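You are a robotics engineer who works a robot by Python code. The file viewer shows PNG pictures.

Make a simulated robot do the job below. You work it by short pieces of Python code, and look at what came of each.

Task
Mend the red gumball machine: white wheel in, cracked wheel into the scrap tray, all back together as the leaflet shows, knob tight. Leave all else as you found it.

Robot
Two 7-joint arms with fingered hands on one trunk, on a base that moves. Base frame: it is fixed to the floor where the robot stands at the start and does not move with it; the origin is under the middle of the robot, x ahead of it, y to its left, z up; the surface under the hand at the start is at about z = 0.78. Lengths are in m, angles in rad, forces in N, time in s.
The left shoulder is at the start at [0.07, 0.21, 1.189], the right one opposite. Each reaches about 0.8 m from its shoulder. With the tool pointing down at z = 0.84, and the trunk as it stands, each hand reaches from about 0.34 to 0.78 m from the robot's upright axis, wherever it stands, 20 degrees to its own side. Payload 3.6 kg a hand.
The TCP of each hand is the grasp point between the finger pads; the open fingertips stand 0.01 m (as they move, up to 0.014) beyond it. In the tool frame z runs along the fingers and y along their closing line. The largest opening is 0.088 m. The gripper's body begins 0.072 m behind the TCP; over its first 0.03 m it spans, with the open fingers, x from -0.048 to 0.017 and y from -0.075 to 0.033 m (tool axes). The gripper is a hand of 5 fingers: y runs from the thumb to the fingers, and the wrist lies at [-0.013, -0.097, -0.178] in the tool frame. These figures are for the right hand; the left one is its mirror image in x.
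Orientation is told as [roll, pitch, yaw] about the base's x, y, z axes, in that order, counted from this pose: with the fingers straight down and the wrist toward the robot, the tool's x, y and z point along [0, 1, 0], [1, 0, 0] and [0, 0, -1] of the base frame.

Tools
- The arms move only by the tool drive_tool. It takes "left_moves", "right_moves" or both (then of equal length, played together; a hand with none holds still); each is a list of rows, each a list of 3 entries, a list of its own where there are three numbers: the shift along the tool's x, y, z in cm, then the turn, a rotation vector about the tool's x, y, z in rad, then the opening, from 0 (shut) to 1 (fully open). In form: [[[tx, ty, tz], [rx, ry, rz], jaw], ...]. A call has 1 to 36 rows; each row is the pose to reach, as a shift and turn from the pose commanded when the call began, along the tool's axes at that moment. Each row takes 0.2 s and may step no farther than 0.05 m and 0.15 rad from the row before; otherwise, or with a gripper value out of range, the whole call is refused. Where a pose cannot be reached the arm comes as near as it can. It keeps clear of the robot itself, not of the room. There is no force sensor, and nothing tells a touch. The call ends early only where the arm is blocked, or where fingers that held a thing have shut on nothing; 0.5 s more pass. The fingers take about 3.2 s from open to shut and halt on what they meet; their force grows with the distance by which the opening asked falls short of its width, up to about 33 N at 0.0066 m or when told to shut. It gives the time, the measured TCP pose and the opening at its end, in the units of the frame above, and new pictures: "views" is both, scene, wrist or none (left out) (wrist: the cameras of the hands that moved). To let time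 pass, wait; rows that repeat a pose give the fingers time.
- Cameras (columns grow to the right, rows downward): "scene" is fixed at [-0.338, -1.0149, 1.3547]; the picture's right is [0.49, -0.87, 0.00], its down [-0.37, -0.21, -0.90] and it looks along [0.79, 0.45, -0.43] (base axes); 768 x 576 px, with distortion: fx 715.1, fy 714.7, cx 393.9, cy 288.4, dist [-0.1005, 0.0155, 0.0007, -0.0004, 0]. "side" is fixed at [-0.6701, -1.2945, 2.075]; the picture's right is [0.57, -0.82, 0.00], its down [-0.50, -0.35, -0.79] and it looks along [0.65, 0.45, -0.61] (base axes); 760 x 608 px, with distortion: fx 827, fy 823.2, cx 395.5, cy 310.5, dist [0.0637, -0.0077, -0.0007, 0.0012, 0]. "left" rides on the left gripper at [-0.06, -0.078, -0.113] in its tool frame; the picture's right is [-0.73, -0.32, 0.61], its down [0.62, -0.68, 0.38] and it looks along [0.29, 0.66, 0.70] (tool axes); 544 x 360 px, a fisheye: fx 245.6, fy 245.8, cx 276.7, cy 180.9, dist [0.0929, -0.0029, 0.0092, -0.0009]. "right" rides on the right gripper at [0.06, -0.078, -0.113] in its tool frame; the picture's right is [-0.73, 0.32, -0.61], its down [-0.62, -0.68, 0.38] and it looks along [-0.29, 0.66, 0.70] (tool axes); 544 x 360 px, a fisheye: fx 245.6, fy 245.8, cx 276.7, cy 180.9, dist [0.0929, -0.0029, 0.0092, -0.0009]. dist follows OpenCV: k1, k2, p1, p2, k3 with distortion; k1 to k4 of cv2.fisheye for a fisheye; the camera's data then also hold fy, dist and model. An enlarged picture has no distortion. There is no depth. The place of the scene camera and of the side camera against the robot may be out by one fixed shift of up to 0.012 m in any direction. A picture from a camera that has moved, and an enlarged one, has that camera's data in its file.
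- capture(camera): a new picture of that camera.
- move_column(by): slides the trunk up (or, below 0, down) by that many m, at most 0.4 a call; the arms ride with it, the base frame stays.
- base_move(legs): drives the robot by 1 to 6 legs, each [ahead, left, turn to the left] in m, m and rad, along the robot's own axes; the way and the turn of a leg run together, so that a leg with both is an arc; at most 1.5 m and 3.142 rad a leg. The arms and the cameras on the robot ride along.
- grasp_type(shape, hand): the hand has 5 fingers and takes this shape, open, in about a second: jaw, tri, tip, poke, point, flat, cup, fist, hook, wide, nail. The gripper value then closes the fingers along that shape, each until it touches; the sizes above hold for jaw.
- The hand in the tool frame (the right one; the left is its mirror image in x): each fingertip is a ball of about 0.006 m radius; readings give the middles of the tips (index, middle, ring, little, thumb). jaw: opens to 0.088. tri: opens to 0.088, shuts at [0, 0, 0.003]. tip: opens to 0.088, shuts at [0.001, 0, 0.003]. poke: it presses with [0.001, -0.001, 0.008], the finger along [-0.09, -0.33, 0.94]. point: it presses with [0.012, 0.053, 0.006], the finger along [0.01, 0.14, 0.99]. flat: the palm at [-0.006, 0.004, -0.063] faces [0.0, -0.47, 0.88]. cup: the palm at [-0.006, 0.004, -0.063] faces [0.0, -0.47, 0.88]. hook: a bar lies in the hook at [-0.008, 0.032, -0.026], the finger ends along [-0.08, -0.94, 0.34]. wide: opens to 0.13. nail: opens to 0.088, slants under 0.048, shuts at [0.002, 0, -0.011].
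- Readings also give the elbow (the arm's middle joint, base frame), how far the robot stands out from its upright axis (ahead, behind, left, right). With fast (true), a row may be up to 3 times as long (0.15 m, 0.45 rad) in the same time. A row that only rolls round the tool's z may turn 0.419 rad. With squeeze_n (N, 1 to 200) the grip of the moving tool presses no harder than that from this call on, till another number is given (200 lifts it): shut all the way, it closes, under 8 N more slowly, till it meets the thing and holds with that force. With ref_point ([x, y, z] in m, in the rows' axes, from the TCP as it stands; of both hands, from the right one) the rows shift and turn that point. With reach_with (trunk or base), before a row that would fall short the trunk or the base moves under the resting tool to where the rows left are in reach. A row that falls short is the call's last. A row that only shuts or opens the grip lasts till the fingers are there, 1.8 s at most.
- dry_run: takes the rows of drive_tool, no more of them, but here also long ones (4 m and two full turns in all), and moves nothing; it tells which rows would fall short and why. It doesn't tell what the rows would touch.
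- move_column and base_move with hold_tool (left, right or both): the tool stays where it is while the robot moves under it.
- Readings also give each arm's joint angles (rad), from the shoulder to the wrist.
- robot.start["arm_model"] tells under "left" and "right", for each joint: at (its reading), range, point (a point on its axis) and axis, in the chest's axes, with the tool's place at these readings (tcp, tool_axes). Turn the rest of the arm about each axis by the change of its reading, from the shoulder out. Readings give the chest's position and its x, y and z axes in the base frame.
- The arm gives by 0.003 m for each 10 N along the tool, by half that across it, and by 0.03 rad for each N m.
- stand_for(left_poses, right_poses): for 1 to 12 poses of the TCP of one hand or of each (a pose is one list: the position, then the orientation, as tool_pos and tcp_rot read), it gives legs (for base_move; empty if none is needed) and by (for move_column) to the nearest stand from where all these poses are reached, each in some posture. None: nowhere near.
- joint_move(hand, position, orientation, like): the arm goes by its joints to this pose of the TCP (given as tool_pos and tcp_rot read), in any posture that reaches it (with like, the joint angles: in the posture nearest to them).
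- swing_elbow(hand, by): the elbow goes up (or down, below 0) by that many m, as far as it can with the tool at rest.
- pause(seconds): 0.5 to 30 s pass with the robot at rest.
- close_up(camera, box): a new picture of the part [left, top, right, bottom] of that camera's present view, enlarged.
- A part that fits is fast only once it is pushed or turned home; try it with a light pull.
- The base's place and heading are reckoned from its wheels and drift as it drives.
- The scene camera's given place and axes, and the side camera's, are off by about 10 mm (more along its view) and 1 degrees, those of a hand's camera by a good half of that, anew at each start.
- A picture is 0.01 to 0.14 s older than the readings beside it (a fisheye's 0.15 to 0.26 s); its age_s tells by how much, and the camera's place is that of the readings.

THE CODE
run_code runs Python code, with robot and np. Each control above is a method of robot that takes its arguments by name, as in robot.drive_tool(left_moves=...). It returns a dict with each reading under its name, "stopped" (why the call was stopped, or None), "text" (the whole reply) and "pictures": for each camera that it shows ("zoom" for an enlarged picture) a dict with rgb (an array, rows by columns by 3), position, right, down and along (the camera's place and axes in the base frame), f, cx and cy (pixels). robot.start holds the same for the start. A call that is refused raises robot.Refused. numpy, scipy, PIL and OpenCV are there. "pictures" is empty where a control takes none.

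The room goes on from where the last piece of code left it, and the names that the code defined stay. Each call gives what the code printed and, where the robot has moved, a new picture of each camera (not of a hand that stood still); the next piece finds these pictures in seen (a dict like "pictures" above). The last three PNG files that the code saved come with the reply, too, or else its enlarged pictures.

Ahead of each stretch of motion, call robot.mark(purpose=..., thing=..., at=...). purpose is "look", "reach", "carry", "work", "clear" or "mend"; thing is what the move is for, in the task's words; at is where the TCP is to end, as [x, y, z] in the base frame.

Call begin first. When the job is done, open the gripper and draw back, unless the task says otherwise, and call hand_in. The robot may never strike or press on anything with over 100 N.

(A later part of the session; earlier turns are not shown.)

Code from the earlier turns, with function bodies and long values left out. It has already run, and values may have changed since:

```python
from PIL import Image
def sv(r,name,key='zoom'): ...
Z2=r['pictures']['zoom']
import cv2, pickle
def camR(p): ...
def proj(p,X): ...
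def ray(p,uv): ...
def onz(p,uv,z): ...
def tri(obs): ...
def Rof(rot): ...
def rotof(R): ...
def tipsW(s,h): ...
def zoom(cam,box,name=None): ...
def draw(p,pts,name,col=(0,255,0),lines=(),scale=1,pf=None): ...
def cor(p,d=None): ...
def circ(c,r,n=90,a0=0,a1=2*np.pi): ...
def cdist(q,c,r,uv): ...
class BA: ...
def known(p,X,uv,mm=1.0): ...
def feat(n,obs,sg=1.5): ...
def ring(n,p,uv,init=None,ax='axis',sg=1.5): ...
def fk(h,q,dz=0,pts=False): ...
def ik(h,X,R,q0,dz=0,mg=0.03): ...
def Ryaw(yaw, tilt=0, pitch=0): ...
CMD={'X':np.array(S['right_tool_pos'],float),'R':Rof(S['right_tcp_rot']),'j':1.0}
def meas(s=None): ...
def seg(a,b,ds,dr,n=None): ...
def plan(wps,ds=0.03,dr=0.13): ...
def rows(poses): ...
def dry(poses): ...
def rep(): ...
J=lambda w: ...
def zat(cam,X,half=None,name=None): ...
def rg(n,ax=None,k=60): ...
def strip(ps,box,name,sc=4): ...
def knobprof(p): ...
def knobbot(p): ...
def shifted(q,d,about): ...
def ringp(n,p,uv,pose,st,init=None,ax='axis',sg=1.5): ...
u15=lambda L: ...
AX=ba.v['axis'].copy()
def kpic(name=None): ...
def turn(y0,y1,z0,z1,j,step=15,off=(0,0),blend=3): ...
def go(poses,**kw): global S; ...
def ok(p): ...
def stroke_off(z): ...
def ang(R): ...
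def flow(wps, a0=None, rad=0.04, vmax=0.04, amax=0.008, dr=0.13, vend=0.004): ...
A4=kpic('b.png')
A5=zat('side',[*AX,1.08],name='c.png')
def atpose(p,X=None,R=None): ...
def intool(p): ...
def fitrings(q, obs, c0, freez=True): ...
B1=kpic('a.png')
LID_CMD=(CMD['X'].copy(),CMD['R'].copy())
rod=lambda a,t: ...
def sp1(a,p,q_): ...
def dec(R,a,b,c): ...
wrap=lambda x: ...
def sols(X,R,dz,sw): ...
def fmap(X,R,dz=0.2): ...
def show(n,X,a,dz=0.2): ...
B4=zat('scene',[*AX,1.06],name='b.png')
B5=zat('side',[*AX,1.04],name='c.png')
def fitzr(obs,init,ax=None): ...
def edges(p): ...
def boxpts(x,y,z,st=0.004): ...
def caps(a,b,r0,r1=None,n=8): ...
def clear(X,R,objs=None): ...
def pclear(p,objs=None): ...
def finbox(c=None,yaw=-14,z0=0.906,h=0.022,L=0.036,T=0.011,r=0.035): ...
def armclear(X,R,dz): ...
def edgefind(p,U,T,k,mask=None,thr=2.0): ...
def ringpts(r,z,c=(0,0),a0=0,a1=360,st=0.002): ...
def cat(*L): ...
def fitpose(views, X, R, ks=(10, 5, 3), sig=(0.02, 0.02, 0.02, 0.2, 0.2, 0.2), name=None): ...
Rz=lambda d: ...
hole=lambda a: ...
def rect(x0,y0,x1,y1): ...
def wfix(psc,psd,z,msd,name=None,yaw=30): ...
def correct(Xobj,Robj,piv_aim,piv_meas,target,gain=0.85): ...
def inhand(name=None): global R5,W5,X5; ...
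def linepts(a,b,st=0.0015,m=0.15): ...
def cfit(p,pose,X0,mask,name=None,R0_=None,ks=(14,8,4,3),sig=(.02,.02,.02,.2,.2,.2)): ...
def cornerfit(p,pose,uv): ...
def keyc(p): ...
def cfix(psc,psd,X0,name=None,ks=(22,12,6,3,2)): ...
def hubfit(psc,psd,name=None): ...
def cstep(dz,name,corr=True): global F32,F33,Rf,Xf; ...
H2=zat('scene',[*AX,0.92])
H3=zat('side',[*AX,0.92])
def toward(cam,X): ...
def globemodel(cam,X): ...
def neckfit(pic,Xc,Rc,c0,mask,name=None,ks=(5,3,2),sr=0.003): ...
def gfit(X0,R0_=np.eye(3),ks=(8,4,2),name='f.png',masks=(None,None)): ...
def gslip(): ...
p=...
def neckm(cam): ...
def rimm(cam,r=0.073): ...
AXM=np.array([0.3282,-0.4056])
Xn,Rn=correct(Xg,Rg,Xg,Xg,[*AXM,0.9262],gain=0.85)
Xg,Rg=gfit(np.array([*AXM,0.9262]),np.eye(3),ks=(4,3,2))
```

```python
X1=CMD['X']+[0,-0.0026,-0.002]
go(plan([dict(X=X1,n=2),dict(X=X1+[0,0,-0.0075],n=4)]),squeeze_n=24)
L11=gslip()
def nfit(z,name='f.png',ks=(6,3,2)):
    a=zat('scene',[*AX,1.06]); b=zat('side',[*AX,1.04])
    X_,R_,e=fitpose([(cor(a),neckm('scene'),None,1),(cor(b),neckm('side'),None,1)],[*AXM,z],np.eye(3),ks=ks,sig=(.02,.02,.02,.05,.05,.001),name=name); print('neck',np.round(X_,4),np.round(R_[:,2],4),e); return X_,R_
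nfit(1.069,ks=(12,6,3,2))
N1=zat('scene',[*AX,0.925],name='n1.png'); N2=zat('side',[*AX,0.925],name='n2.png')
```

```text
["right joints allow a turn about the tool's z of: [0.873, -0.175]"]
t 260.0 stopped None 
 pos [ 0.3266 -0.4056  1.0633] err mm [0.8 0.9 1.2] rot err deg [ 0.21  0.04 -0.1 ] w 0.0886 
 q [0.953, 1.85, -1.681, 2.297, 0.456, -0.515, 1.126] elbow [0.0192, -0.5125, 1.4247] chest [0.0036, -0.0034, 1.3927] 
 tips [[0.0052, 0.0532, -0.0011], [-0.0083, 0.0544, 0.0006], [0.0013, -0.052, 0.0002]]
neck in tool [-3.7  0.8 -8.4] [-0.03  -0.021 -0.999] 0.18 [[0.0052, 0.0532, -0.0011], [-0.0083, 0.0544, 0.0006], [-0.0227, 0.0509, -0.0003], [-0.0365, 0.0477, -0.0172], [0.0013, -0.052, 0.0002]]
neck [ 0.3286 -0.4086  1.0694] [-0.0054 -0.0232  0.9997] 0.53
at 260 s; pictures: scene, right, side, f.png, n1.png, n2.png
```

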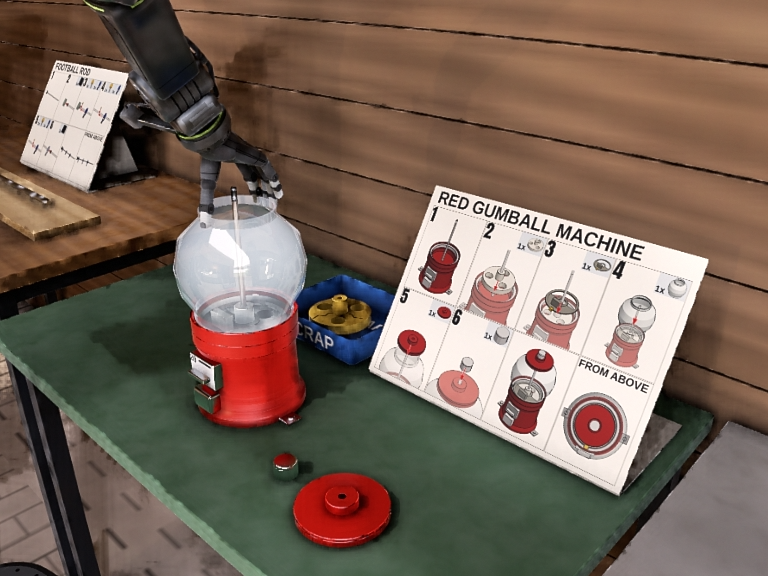

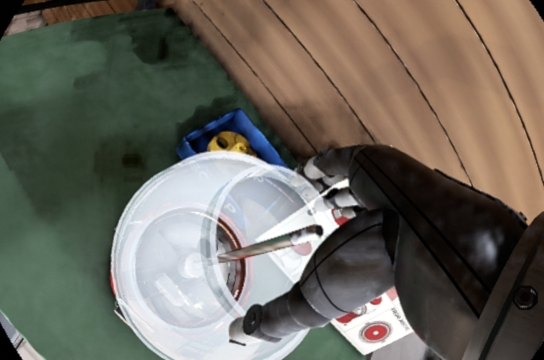

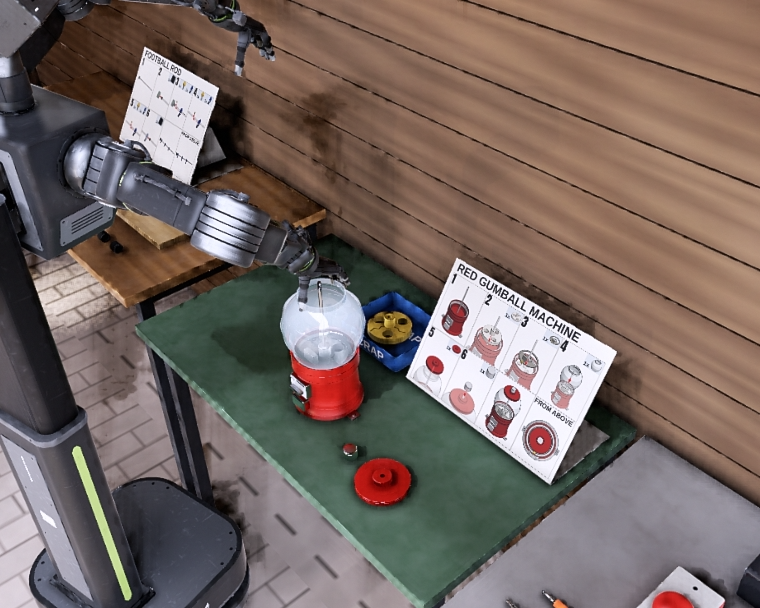

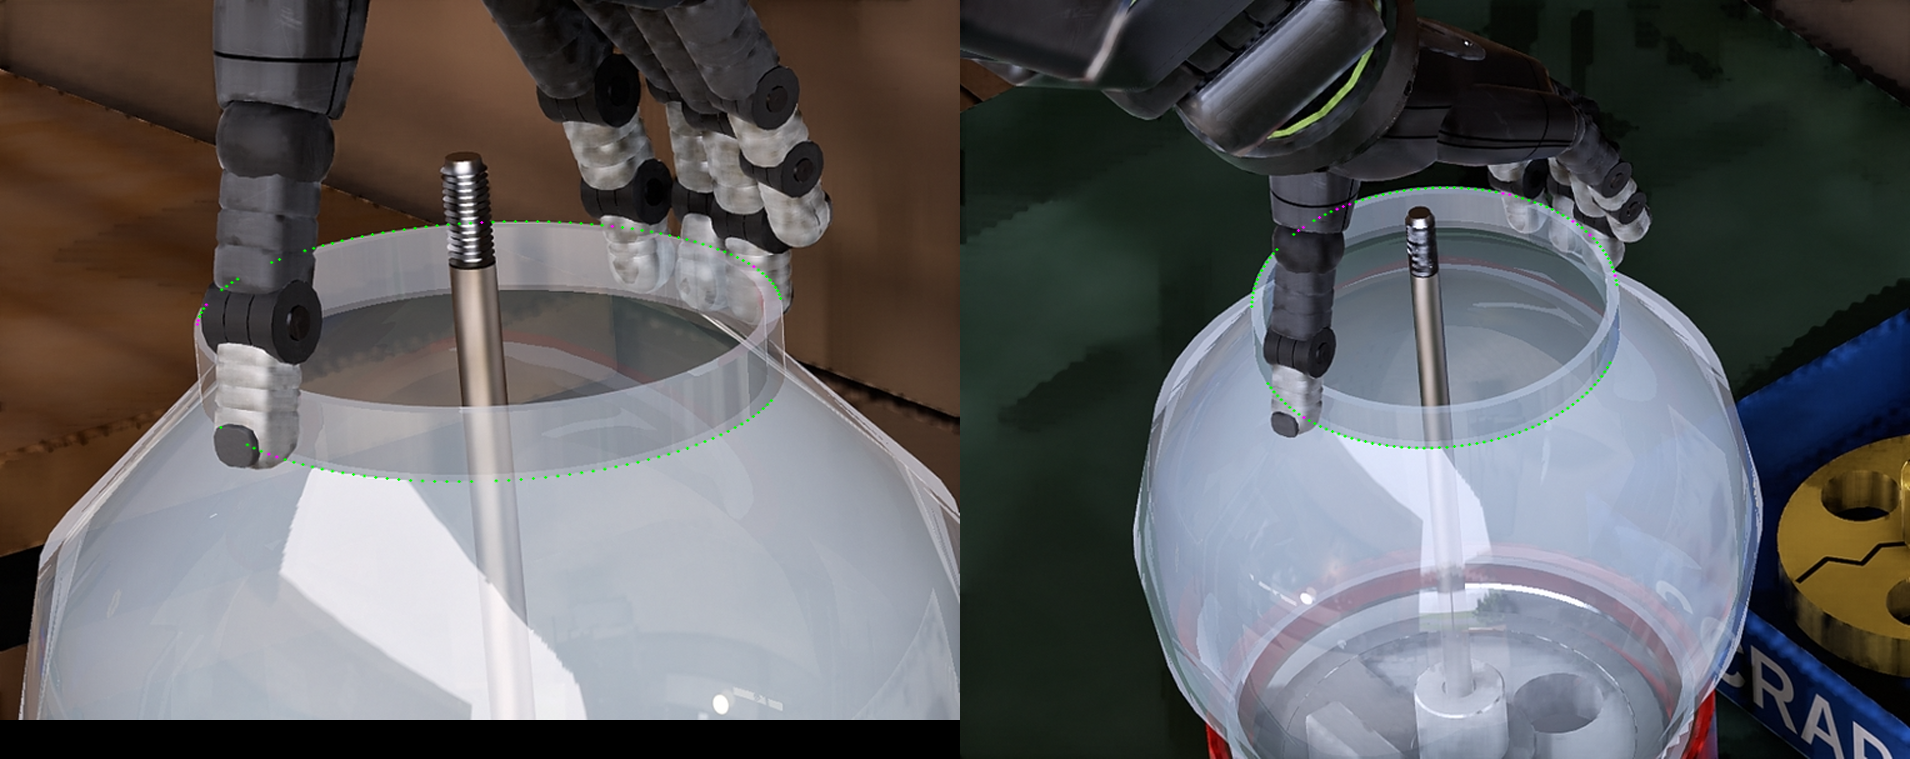

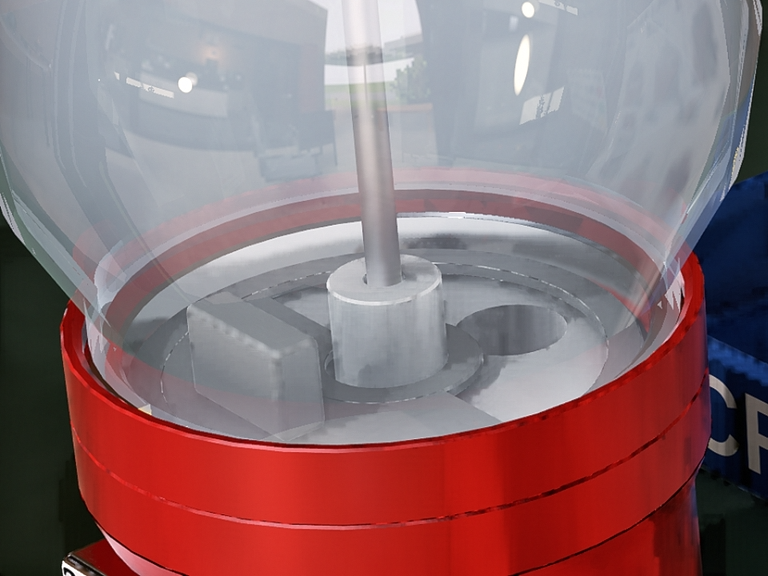

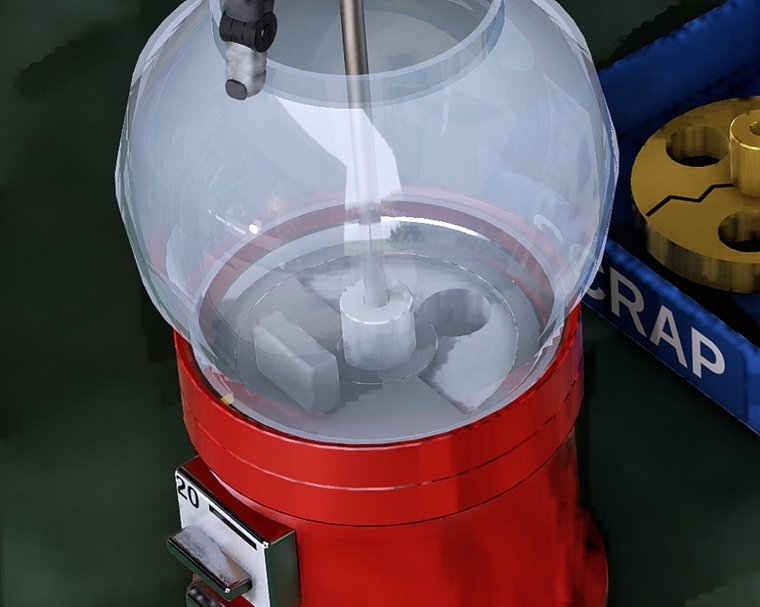

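```python
X1=CMD['X']+[-0.0004,0.0030,-0.0041]
go(plan([dict(X=CMD['X']+[-0.0001,0.0006,-0.002],n=1),dict(X=X1,R=Ryaw(0,0,-1),n=3)]),squeeze_n=24)
nfit(1.066)
N3=zoom('scene',[180,270,308,366]); strip([Z2,N3],[0,0,768,576],'n1.png',1)
```

```text
["right joints allow a turn about the tool's z of: [0.873, -0.175]"]
t 261.4 stopped None 
 pos [ 0.3255 -0.4027  1.0583] err mm [0.1 0.8 0.3] rot err deg [-0.29  0.09 -0.05] w 0.0886 
 q [0.958, 1.841, -1.7, 2.292, 0.428, -0.504, 1.152] elbow [0.0241, -0.5139, 1.4238] chest [0.0033, -0.0022, 1.3926] 
 tips [[0.0052, 0.0532, -0.0011], [-0.0095, 0.0551, 0.0013], [-0.0008, -0.0521, 0.0013]]
neck [ 0.3276 -0.4058  1.0659] [-0.0033 -0.0015  1.    ] 0.45
at 261 s; pictures: scene, right, side, f.png, n1.png
```

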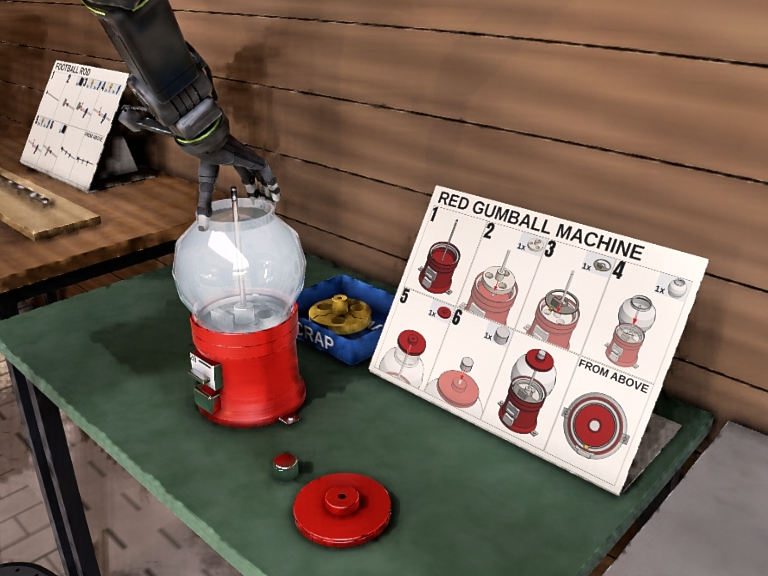

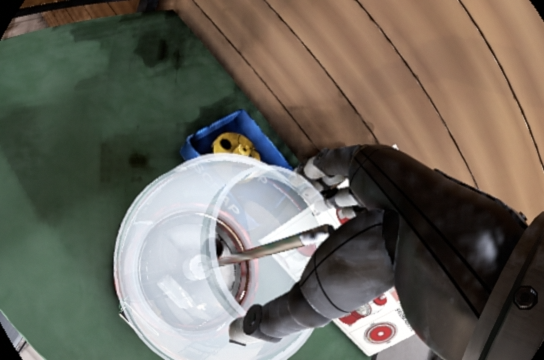

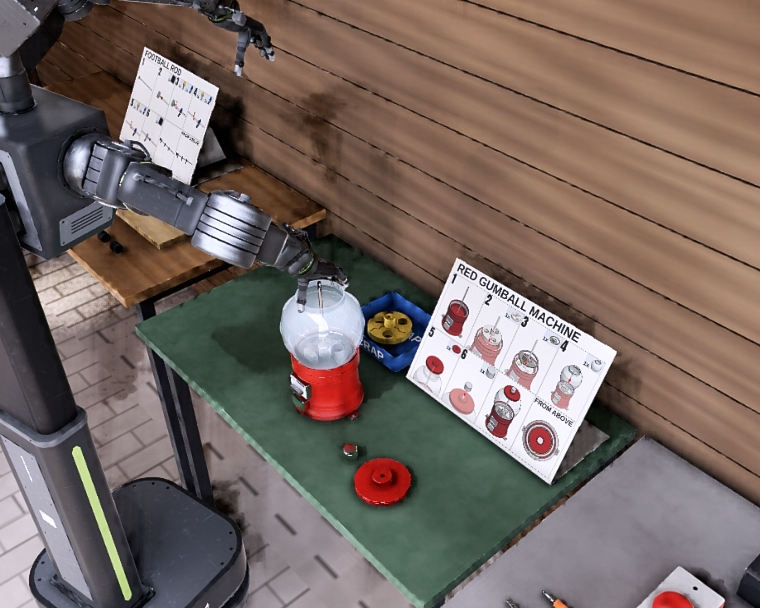

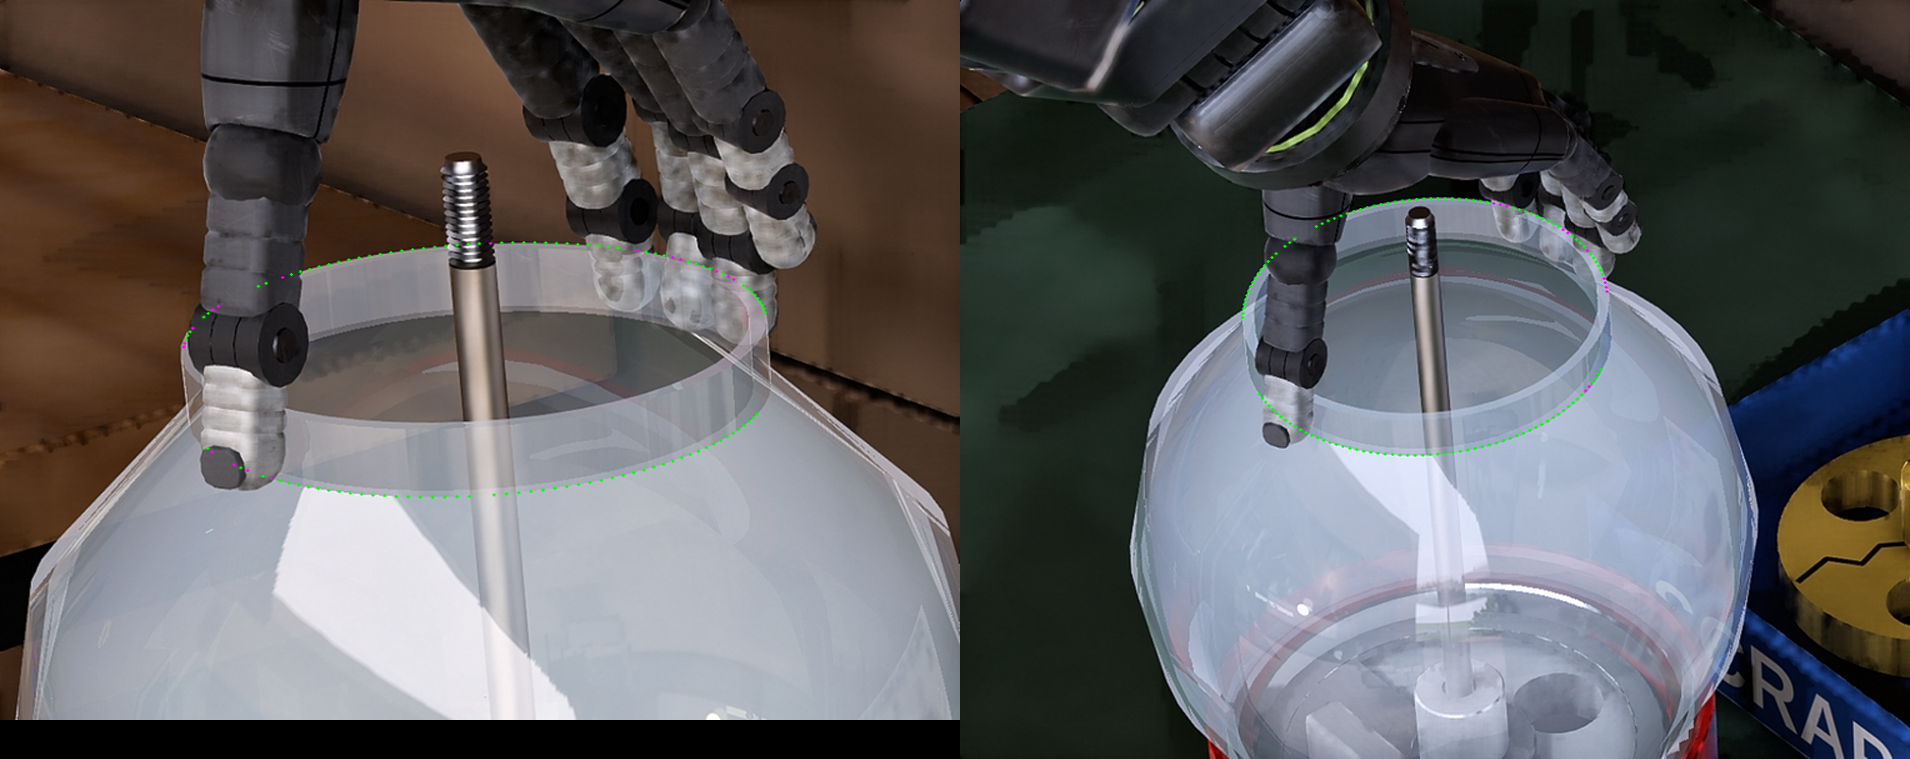

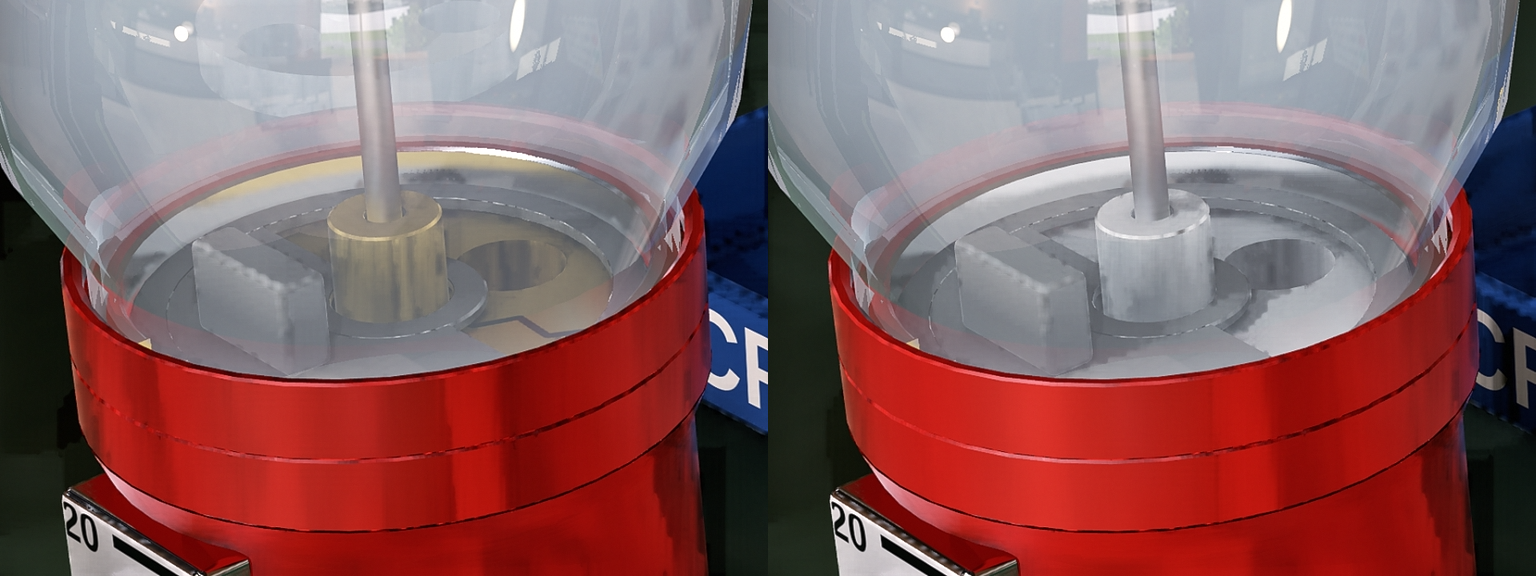

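```python
LC=np.array([0.192,-0.650])
O1=zat('scene',[*LC,0.79],name='o1.png'); O2=zat('side',[0.2,-0.61,0.79],name='o2.png')
strip([A4,A5],[0,0,min(np.asarray(A4['rgb']).shape[1],np.asarray(A5['rgb']).shape[1]),min(np.asarray(A4['rgb']).shape[0],np.asarray(A5['rgb']).shape[0])],'o3.png',1)
print(A4['cam'],A5['cam'])
```

```text
scene side
at 261 s; pictures: o1.png, o2.png, o3.png
```

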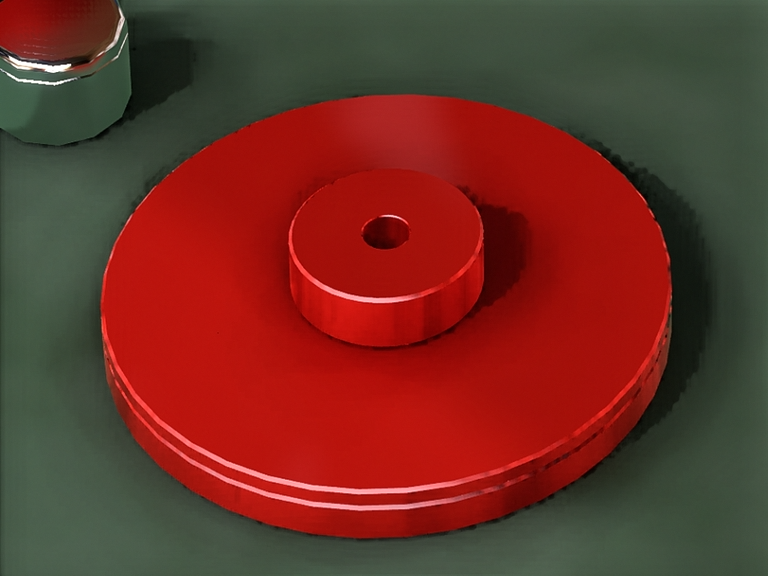

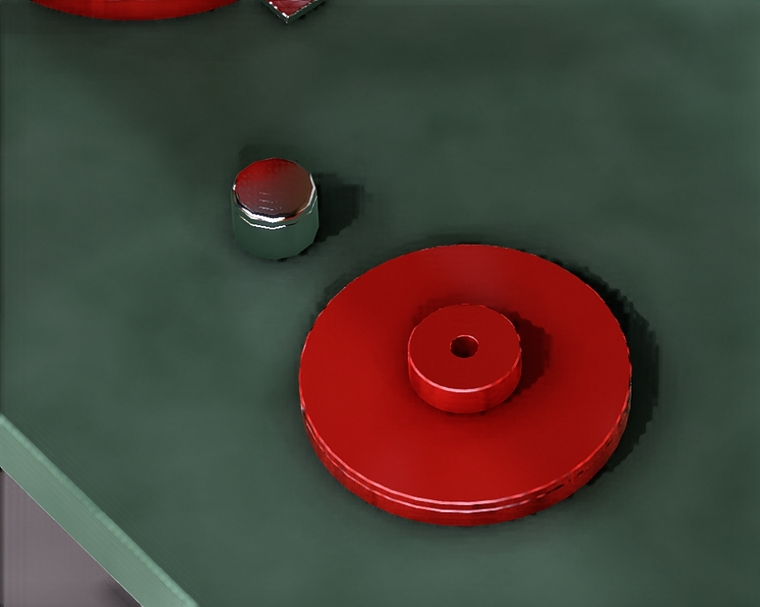

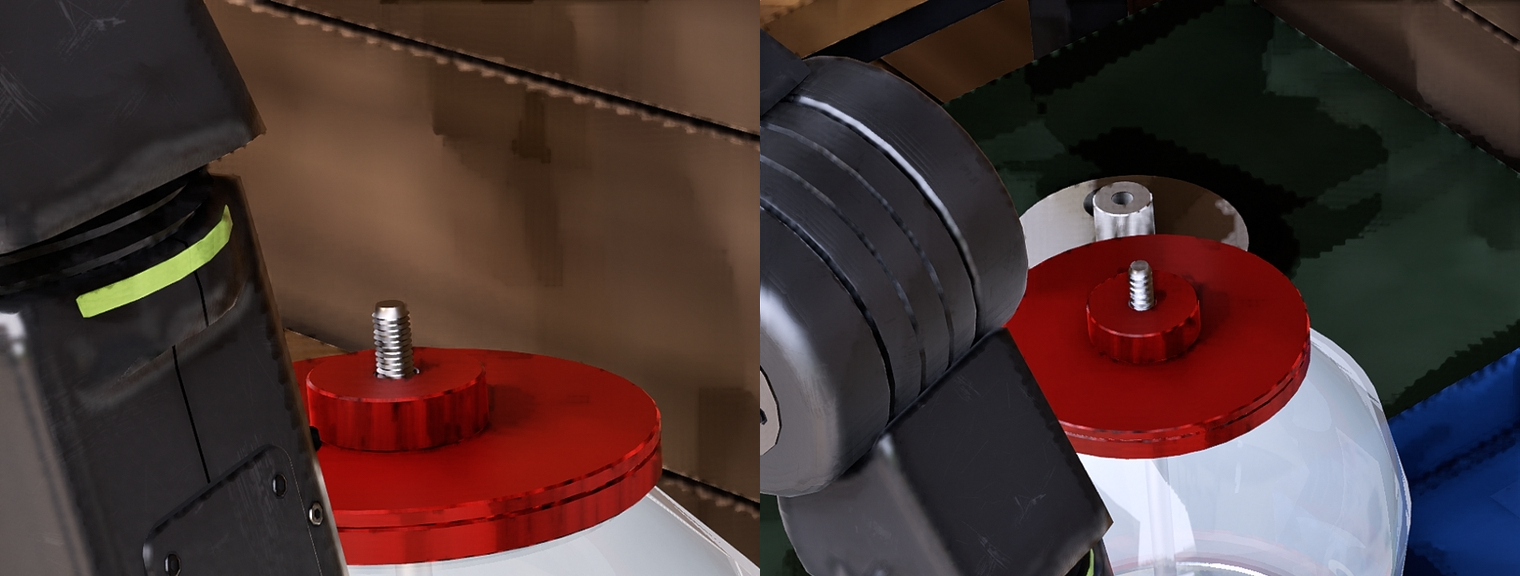

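```python
names=[k for k,v in globals().items() if isinstance(v,dict) and 'rgb' in v and k[0] in 'AB']
print([(k,globals()[k].get('cam')) for k in names]); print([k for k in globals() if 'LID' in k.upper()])
ims=[]
for k in names:
    im=cv2.resize(np.asarray(globals()[k]['rgb']).astype('uint8'),(384,288)); cv2.putText(im,k,(5,25),0,0.9,(0,255,0),2); ims.append(im)
while len(ims)%5: ims.append(ims[0]*0)
Image.fromarray(np.concatenate([np.concatenate(ims[i:i+5],1) for i in range(0,len(ims),5)],0)).save('all.png')
```

```text
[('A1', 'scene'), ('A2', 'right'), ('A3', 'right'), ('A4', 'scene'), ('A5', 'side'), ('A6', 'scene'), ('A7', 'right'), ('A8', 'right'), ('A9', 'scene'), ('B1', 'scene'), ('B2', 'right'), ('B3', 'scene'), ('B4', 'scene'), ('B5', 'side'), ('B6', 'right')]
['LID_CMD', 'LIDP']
at 261 s; pictures: all.png
```

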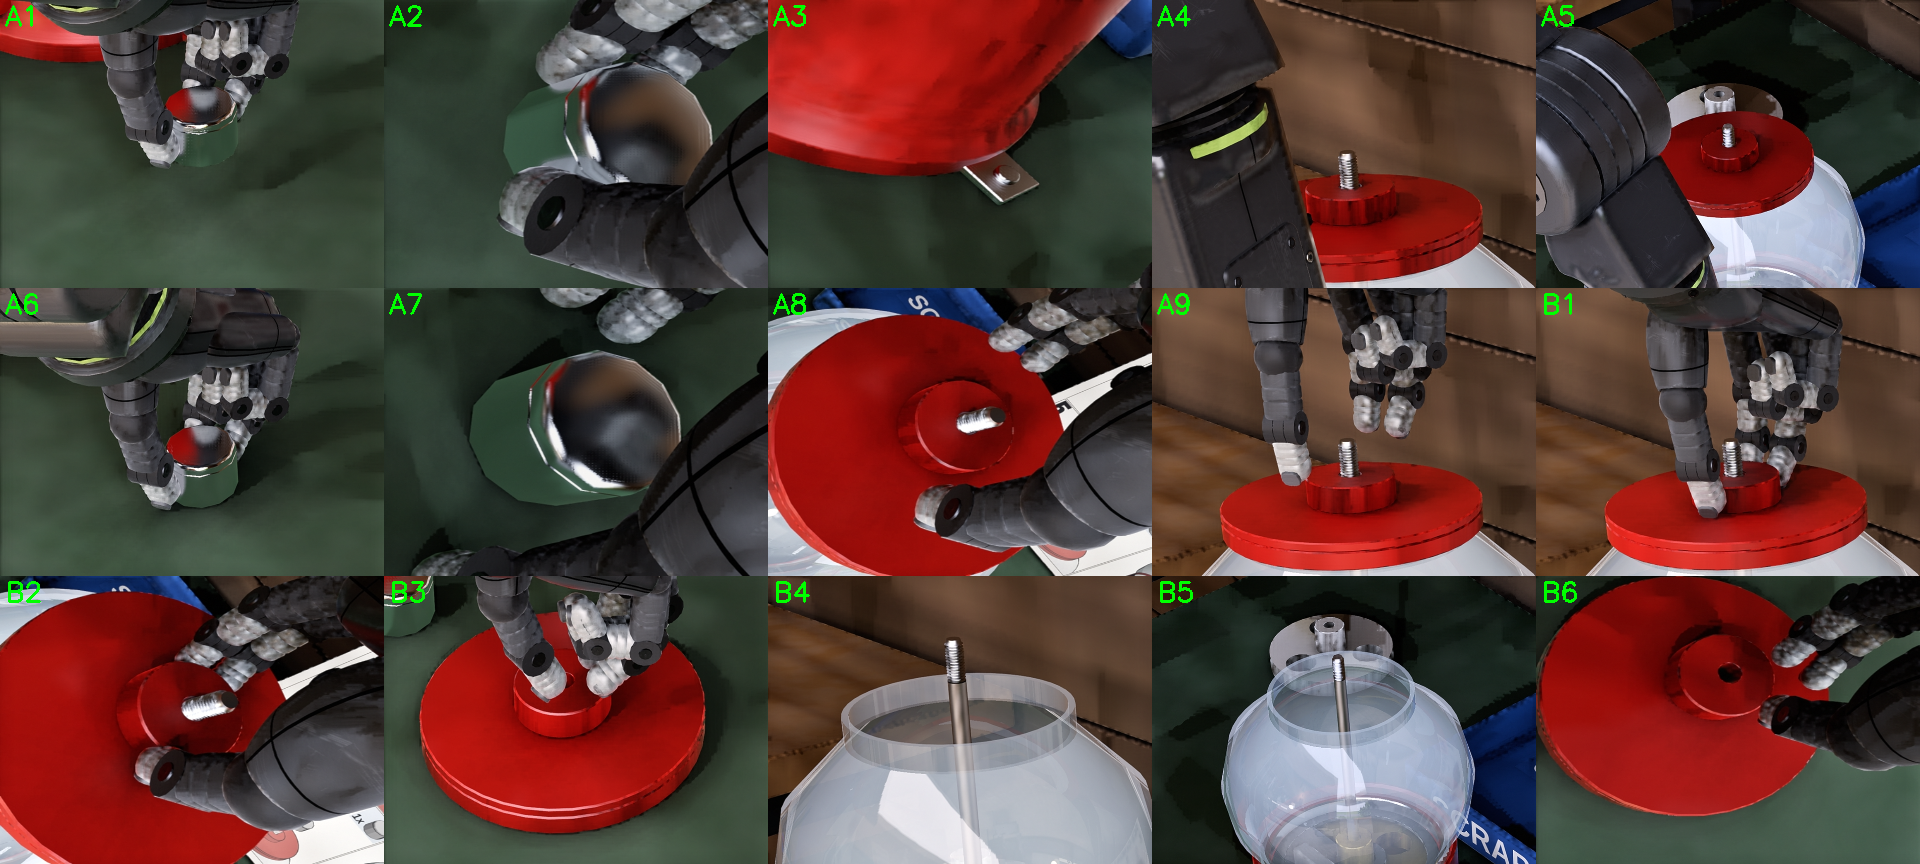

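```python
print(LID_CMD[0])
def lidm(q,X,boss=True):
    v=np.array(q['position'])[:2]-np.array(X)[:2]; t=np.degrees(np.arctan2(v[1],v[0]))
    L=[ringpts(0.0557,-0.0003,a0=t+100,a1=t+260),ringpts(0.0557,-0.0113,a0=t-70,a1=t+70)]
    return cat(*L)
Xl,Rl,e=fitpose([(cor(O1),lidm(O1,LC),None,1),(cor(O2),lidm(O2,LC),None,1)],[*LC,0.7925],np.eye(3),ks=(12,6,3,2),sig=(.02,.02,.02,.002,.002,.001),name='f1.png'); print(Xl,Rl[:,2],e)
Xs,Rs_,e=fitpose([(cor(A4),lidm(A4,AX),[[(0,0),(230,0),(360,576),(0,576)]],1),(cor(A5),lidm(A5,AX),[[(0,0),(275,0),(275,330),(360,520),(0,607)]],1)],[*AXM,1.0693],np.eye(3),ks=(6,3,2),sig=(.02,.02,.02,.002,.002,.001),name='f2.png'); print('seated',Xs,Rs_[:,2],e)
LIDSEAT=Xs.copy()
strip([B1],[200,200,560,520],'f3.png',3)
```

```text
[ 0.3301 -0.4086  1.0785]
[ 0.1897 -0.6516  0.7935] [-0.002  -0.0015  1.    ] 0.25
seated [ 0.3281 -0.406   1.0698] [-0.0046 -0.0037  1.    ] 0.24
at 261 s; pictures: f1.png, f2.png, f3.png
```

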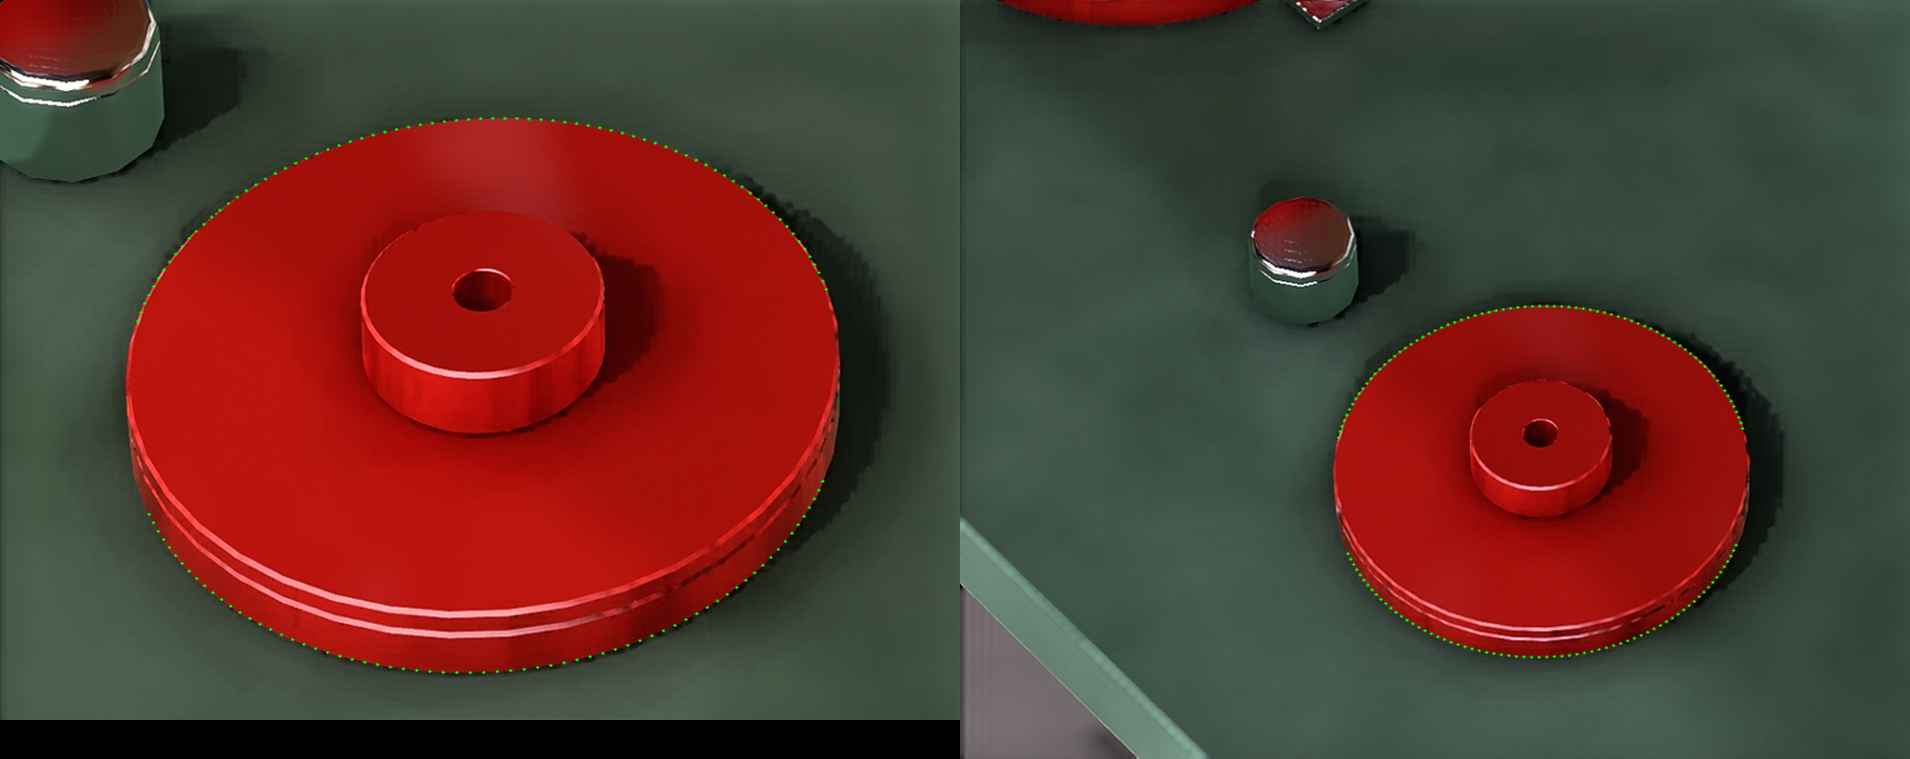

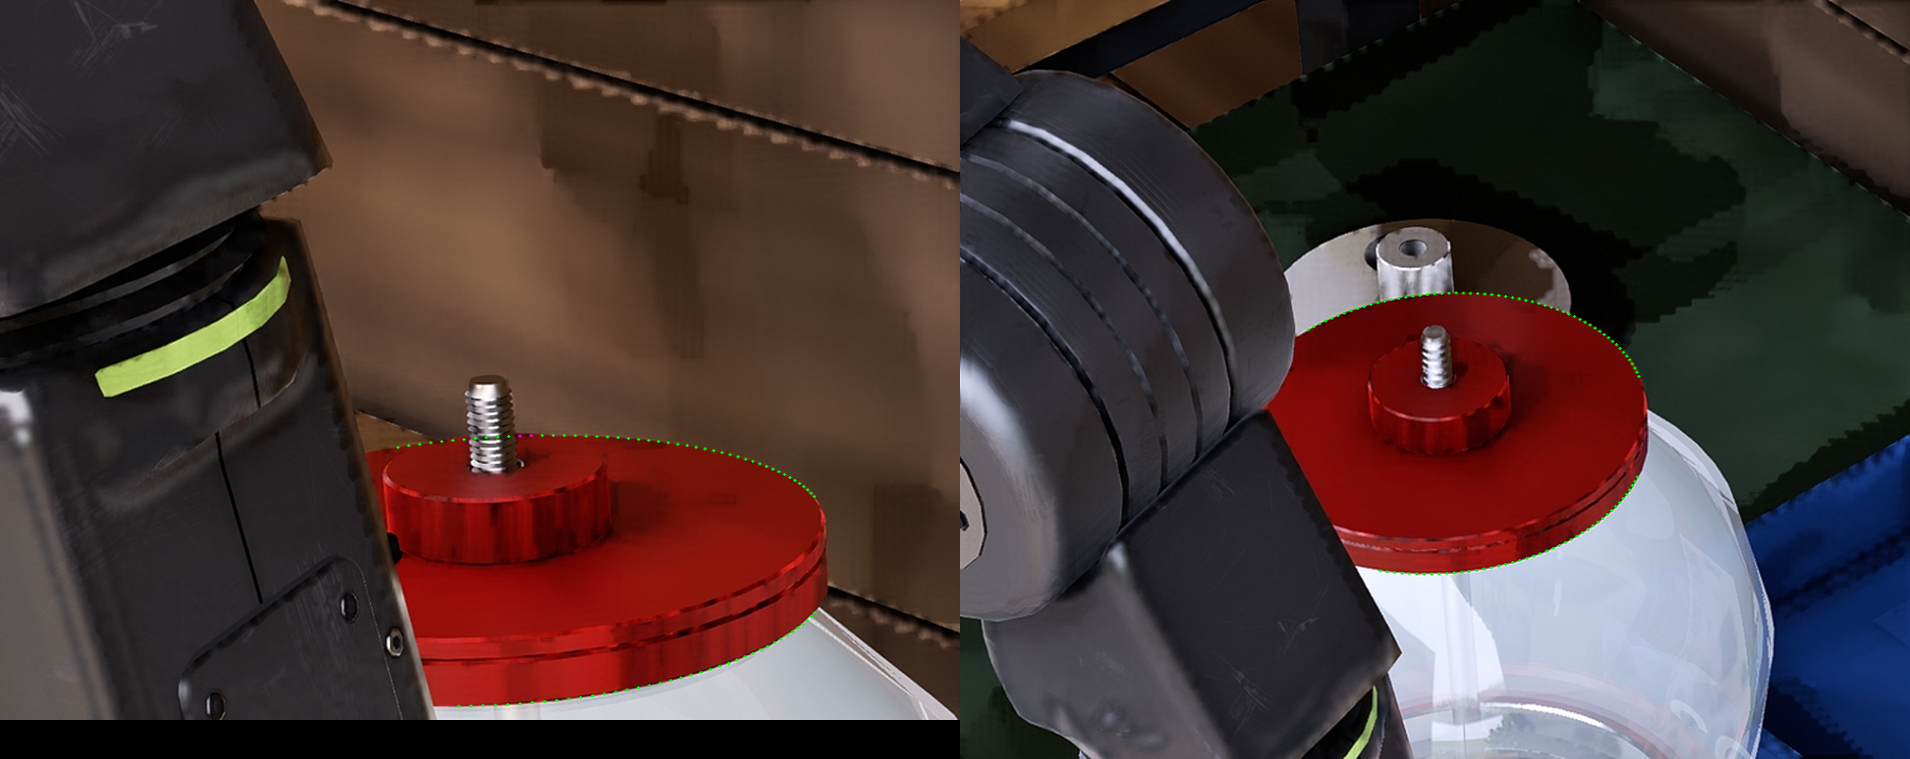

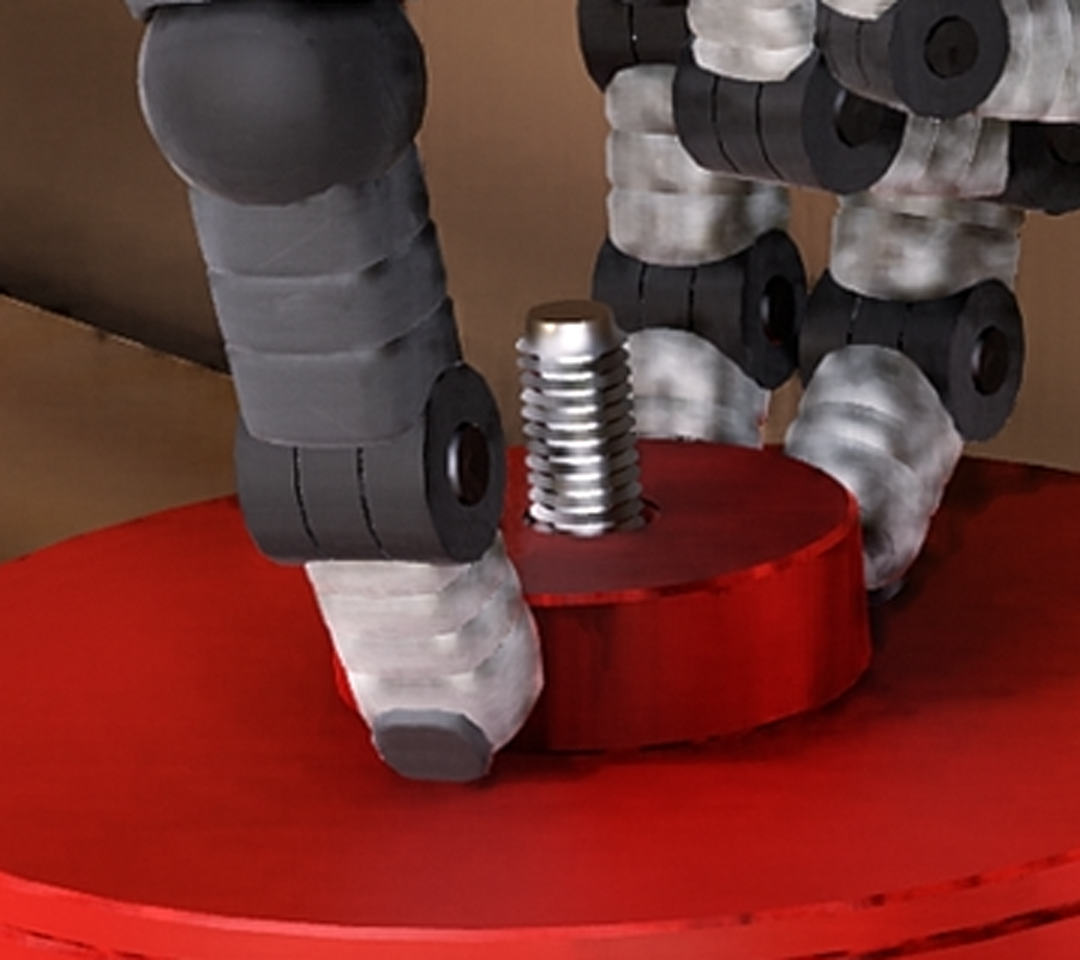

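```python
LC=Xl[:2].copy()
for yw in (-30,-45,-55):
    R_=Ryaw(yw); X_=np.array([*LC,0.786])+R_@[0.004,-0.001,0]
    for dz in (-0.04,-0.08):
        print(yw,dz,[(sw,np.round(s[0],2).tolist()) for sw in (105,120,135) for s in sols(X_,R_,dz,sw) if s[0][5]<0 and s[0][1]>1.57])
RLD=Ryaw(-45); XLD=np.array([*LC,0.786])+RLD@[0.004,-0.001,0]
sv_=dict(CMD); CMD['j']=0.95
p=flow([dict(X=[0.325,-0.404,1.135],a=(0,0,0),j=1,r=0.025),dict(X=[0.26,-0.53,1.135],a=(-25,0,0),r=0.05),dict(X=[XLD[0],XLD[1],1.085],a=(-45,0,0))],a0=(0,0,-1),vmax=0.032)
CMD.update(sv_)
print(len(p),ok(p)); print(np.round([q[0] for q in p],3))
```

```text
-30 -0.04 [(105, [1.75, 2.29, -2.2, 1.68, 1.38, -0.46, -0.0]), (120, [1.5, 2.18, -2.18, 1.68, 1.47, -0.26, 0.08]), (135, [1.2, 2.07, -2.1, 1.68, 1.59, -0.06, 0.13])]
-30 -0.08 [(105, [1.64, 2.31, -2.05, 1.76, 1.43, -0.51, 0.02]), (120, [1.36, 2.22, -2.02, 1.76, 1.55, -0.3, 0.06]), (135, [1.05, 2.14, -1.93, 1.76, 1.83, -0.1, -0.06])]
-45 -0.04 [(105, [1.74, 2.29, -2.21, 1.77, 0.9, -0.53, 0.68]), (120, [1.48, 2.17, -2.18, 1.77, 0.77, -0.37, 0.99]), (135, [1.16, 2.07, -2.07, 1.77, 0.39, -0.25, 1.56])]
-45 -0.08 [(105, [1.63, 2.31, -2.06, 1.84, 1.0, -0.58, 0.64]), (120, [1.34, 2.22, -2.01, 1.84, 0.92, -0.4, 0.9]), (135, [1.01, 2.14, -1.9, 1.84, 0.61, -0.25, 1.39])]
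-55 -0.04 [(105, [1.74, 2.27, -2.23, 1.81, 0.71, -0.64, 1.01]), (120, [1.47, 2.15, -2.17, 1.81, 0.6, -0.51, 1.32]), (135, [1.13, 2.05, -2.04, 1.81, 0.37, -0.41, 1.75])]
-55 -0.08 [(105, [1.62, 2.29, -2.07, 1.89, 0.81, -0.68, 0.97]), (120, [1.33, 2.2, -2.0, 1.89, 0.73, -0.53, 1.25]), (135, [0.98, 2.12, -1.86, 1.89, 0.53, -0.4, 1.64])]
16 True
[[ 0.325 -0.404  1.067]
 [ 0.325 -0.404  1.083]
 [ 0.325 -0.404  1.105]
 [ 0.324 -0.406  1.124]
 [ 0.317 -0.42   1.134]
 [ 0.308 -0.437  1.135]
 [ 0.296 -0.461  1.135]
 [ 0.282 -0.488  1.135]
 [ 0.268 -0.514  1.133]
 [ 0.254 -0.54   1.128]
 [ 0.239 -0.566  1.12 ]
 [ 0.225 -0.59   1.11 ]
 [ 0.212 -0.613  1.1  ]
 [ 0.202 -0.63   1.092]
 [ 0.195 -0.642  1.088]
 [ 0.192 -0.648  1.085]]
at 261 s; pictures: scene, side
```

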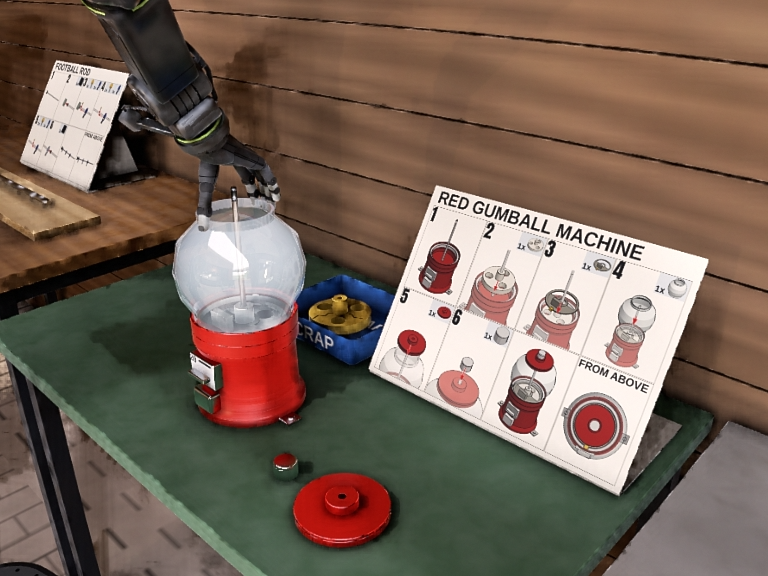

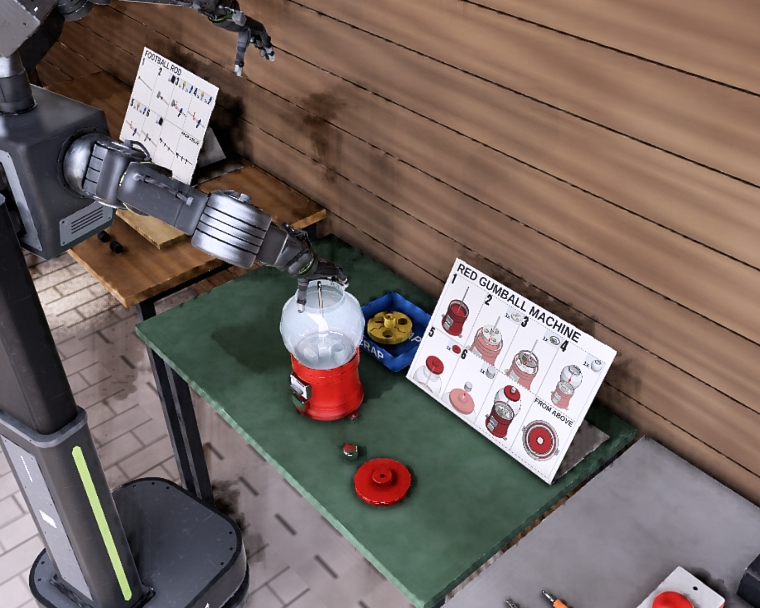

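```python
robot.mark(purpose='clear',thing='globe',at=[0.325,-0.404,1.135])
go([(CMD['X'].copy(),CMD['R'],0.95)])
robot.mark(purpose='reach',thing='lid',at=XLD.tolist())
go(p)
nfit(1.066,name=None)
S=robot.move_column(by=-0.27); CMD['X']=CMD['X']+[0,0,-0.27]; rep()
O3=zat('right',[*LC,0.79],half=95); O4=zat('scene',[*LC,0.80],half=80,name='o4.png')
draw(atpose(O3),[],'o3.png',lines=[circ([*LC,0.7932],0.0557),circ([*LC,0.7822],0.0557),circ([*LC,0.805],0.019),circ([*LC,0.805],0.005)],scale=2)
```

```text
["right joints allow a turn about the tool's z of: [0.873, -0.175]"]
t 263.1 stopped None 
 pos [ 0.3253 -0.4015  1.0569] err mm [-0.1  2.  -1.1] rot err deg [-0.17  0.09 -0.05] w 0.1249 
 q [0.96, 1.838, -1.705, 2.292, 0.422, -0.503, 1.159] elbow [0.0247, -0.514, 1.4184] chest [0.003, -0.0025, 1.3926] 
 tips [[0.0055, 0.0669, -0.0098], [-0.009, 0.0676, -0.0076], [0.0001, -0.068, -0.0114]]
["right joints allow a turn about the tool's z of: [3.142, -1.92]"]
t 266.9 stopped None 
 pos [ 0.191  -0.6477  1.0821] err mm [-0.8  0.3 -2.9] rot err deg [0.2  0.12 0.02] w 0.1297 
 q [1.061, 2.196, -1.874, 1.88, 0.805, -0.291, 1.161] elbow [-0.0718, -0.4769, 1.4615] chest [0.0022, -0.0027, 1.394] 
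 tips [[0.0053, 0.0709, -0.0122], [-0.0084, 0.0716, -0.0113], [0.0009, -0.0719, -0.013]]
neck [ 0.328  -0.4046  1.0654] [-0.0034 -0.002   1.    ] 0.3
t 270.6 stopped None 
 pos [ 0.1883 -0.6465  0.8136] err mm [-3.5  1.5 -1.4] rot err deg [ 0.12  0.12 -0.09] w 0.1297 
 q [1.086, 2.204, -1.88, 1.885, 0.827, -0.309, 1.124] elbow [-0.0728, -0.4733, 1.1875] chest [0.0019, -0.0024, 1.1229] 
 tips [[0.0053, 0.0709, -0.0122], [-0.0084, 0.0716, -0.0113], [0.0009, -0.0719, -0.013]]
at 271 s; pictures: scene, right, left, side, o4.png, o3.png
```

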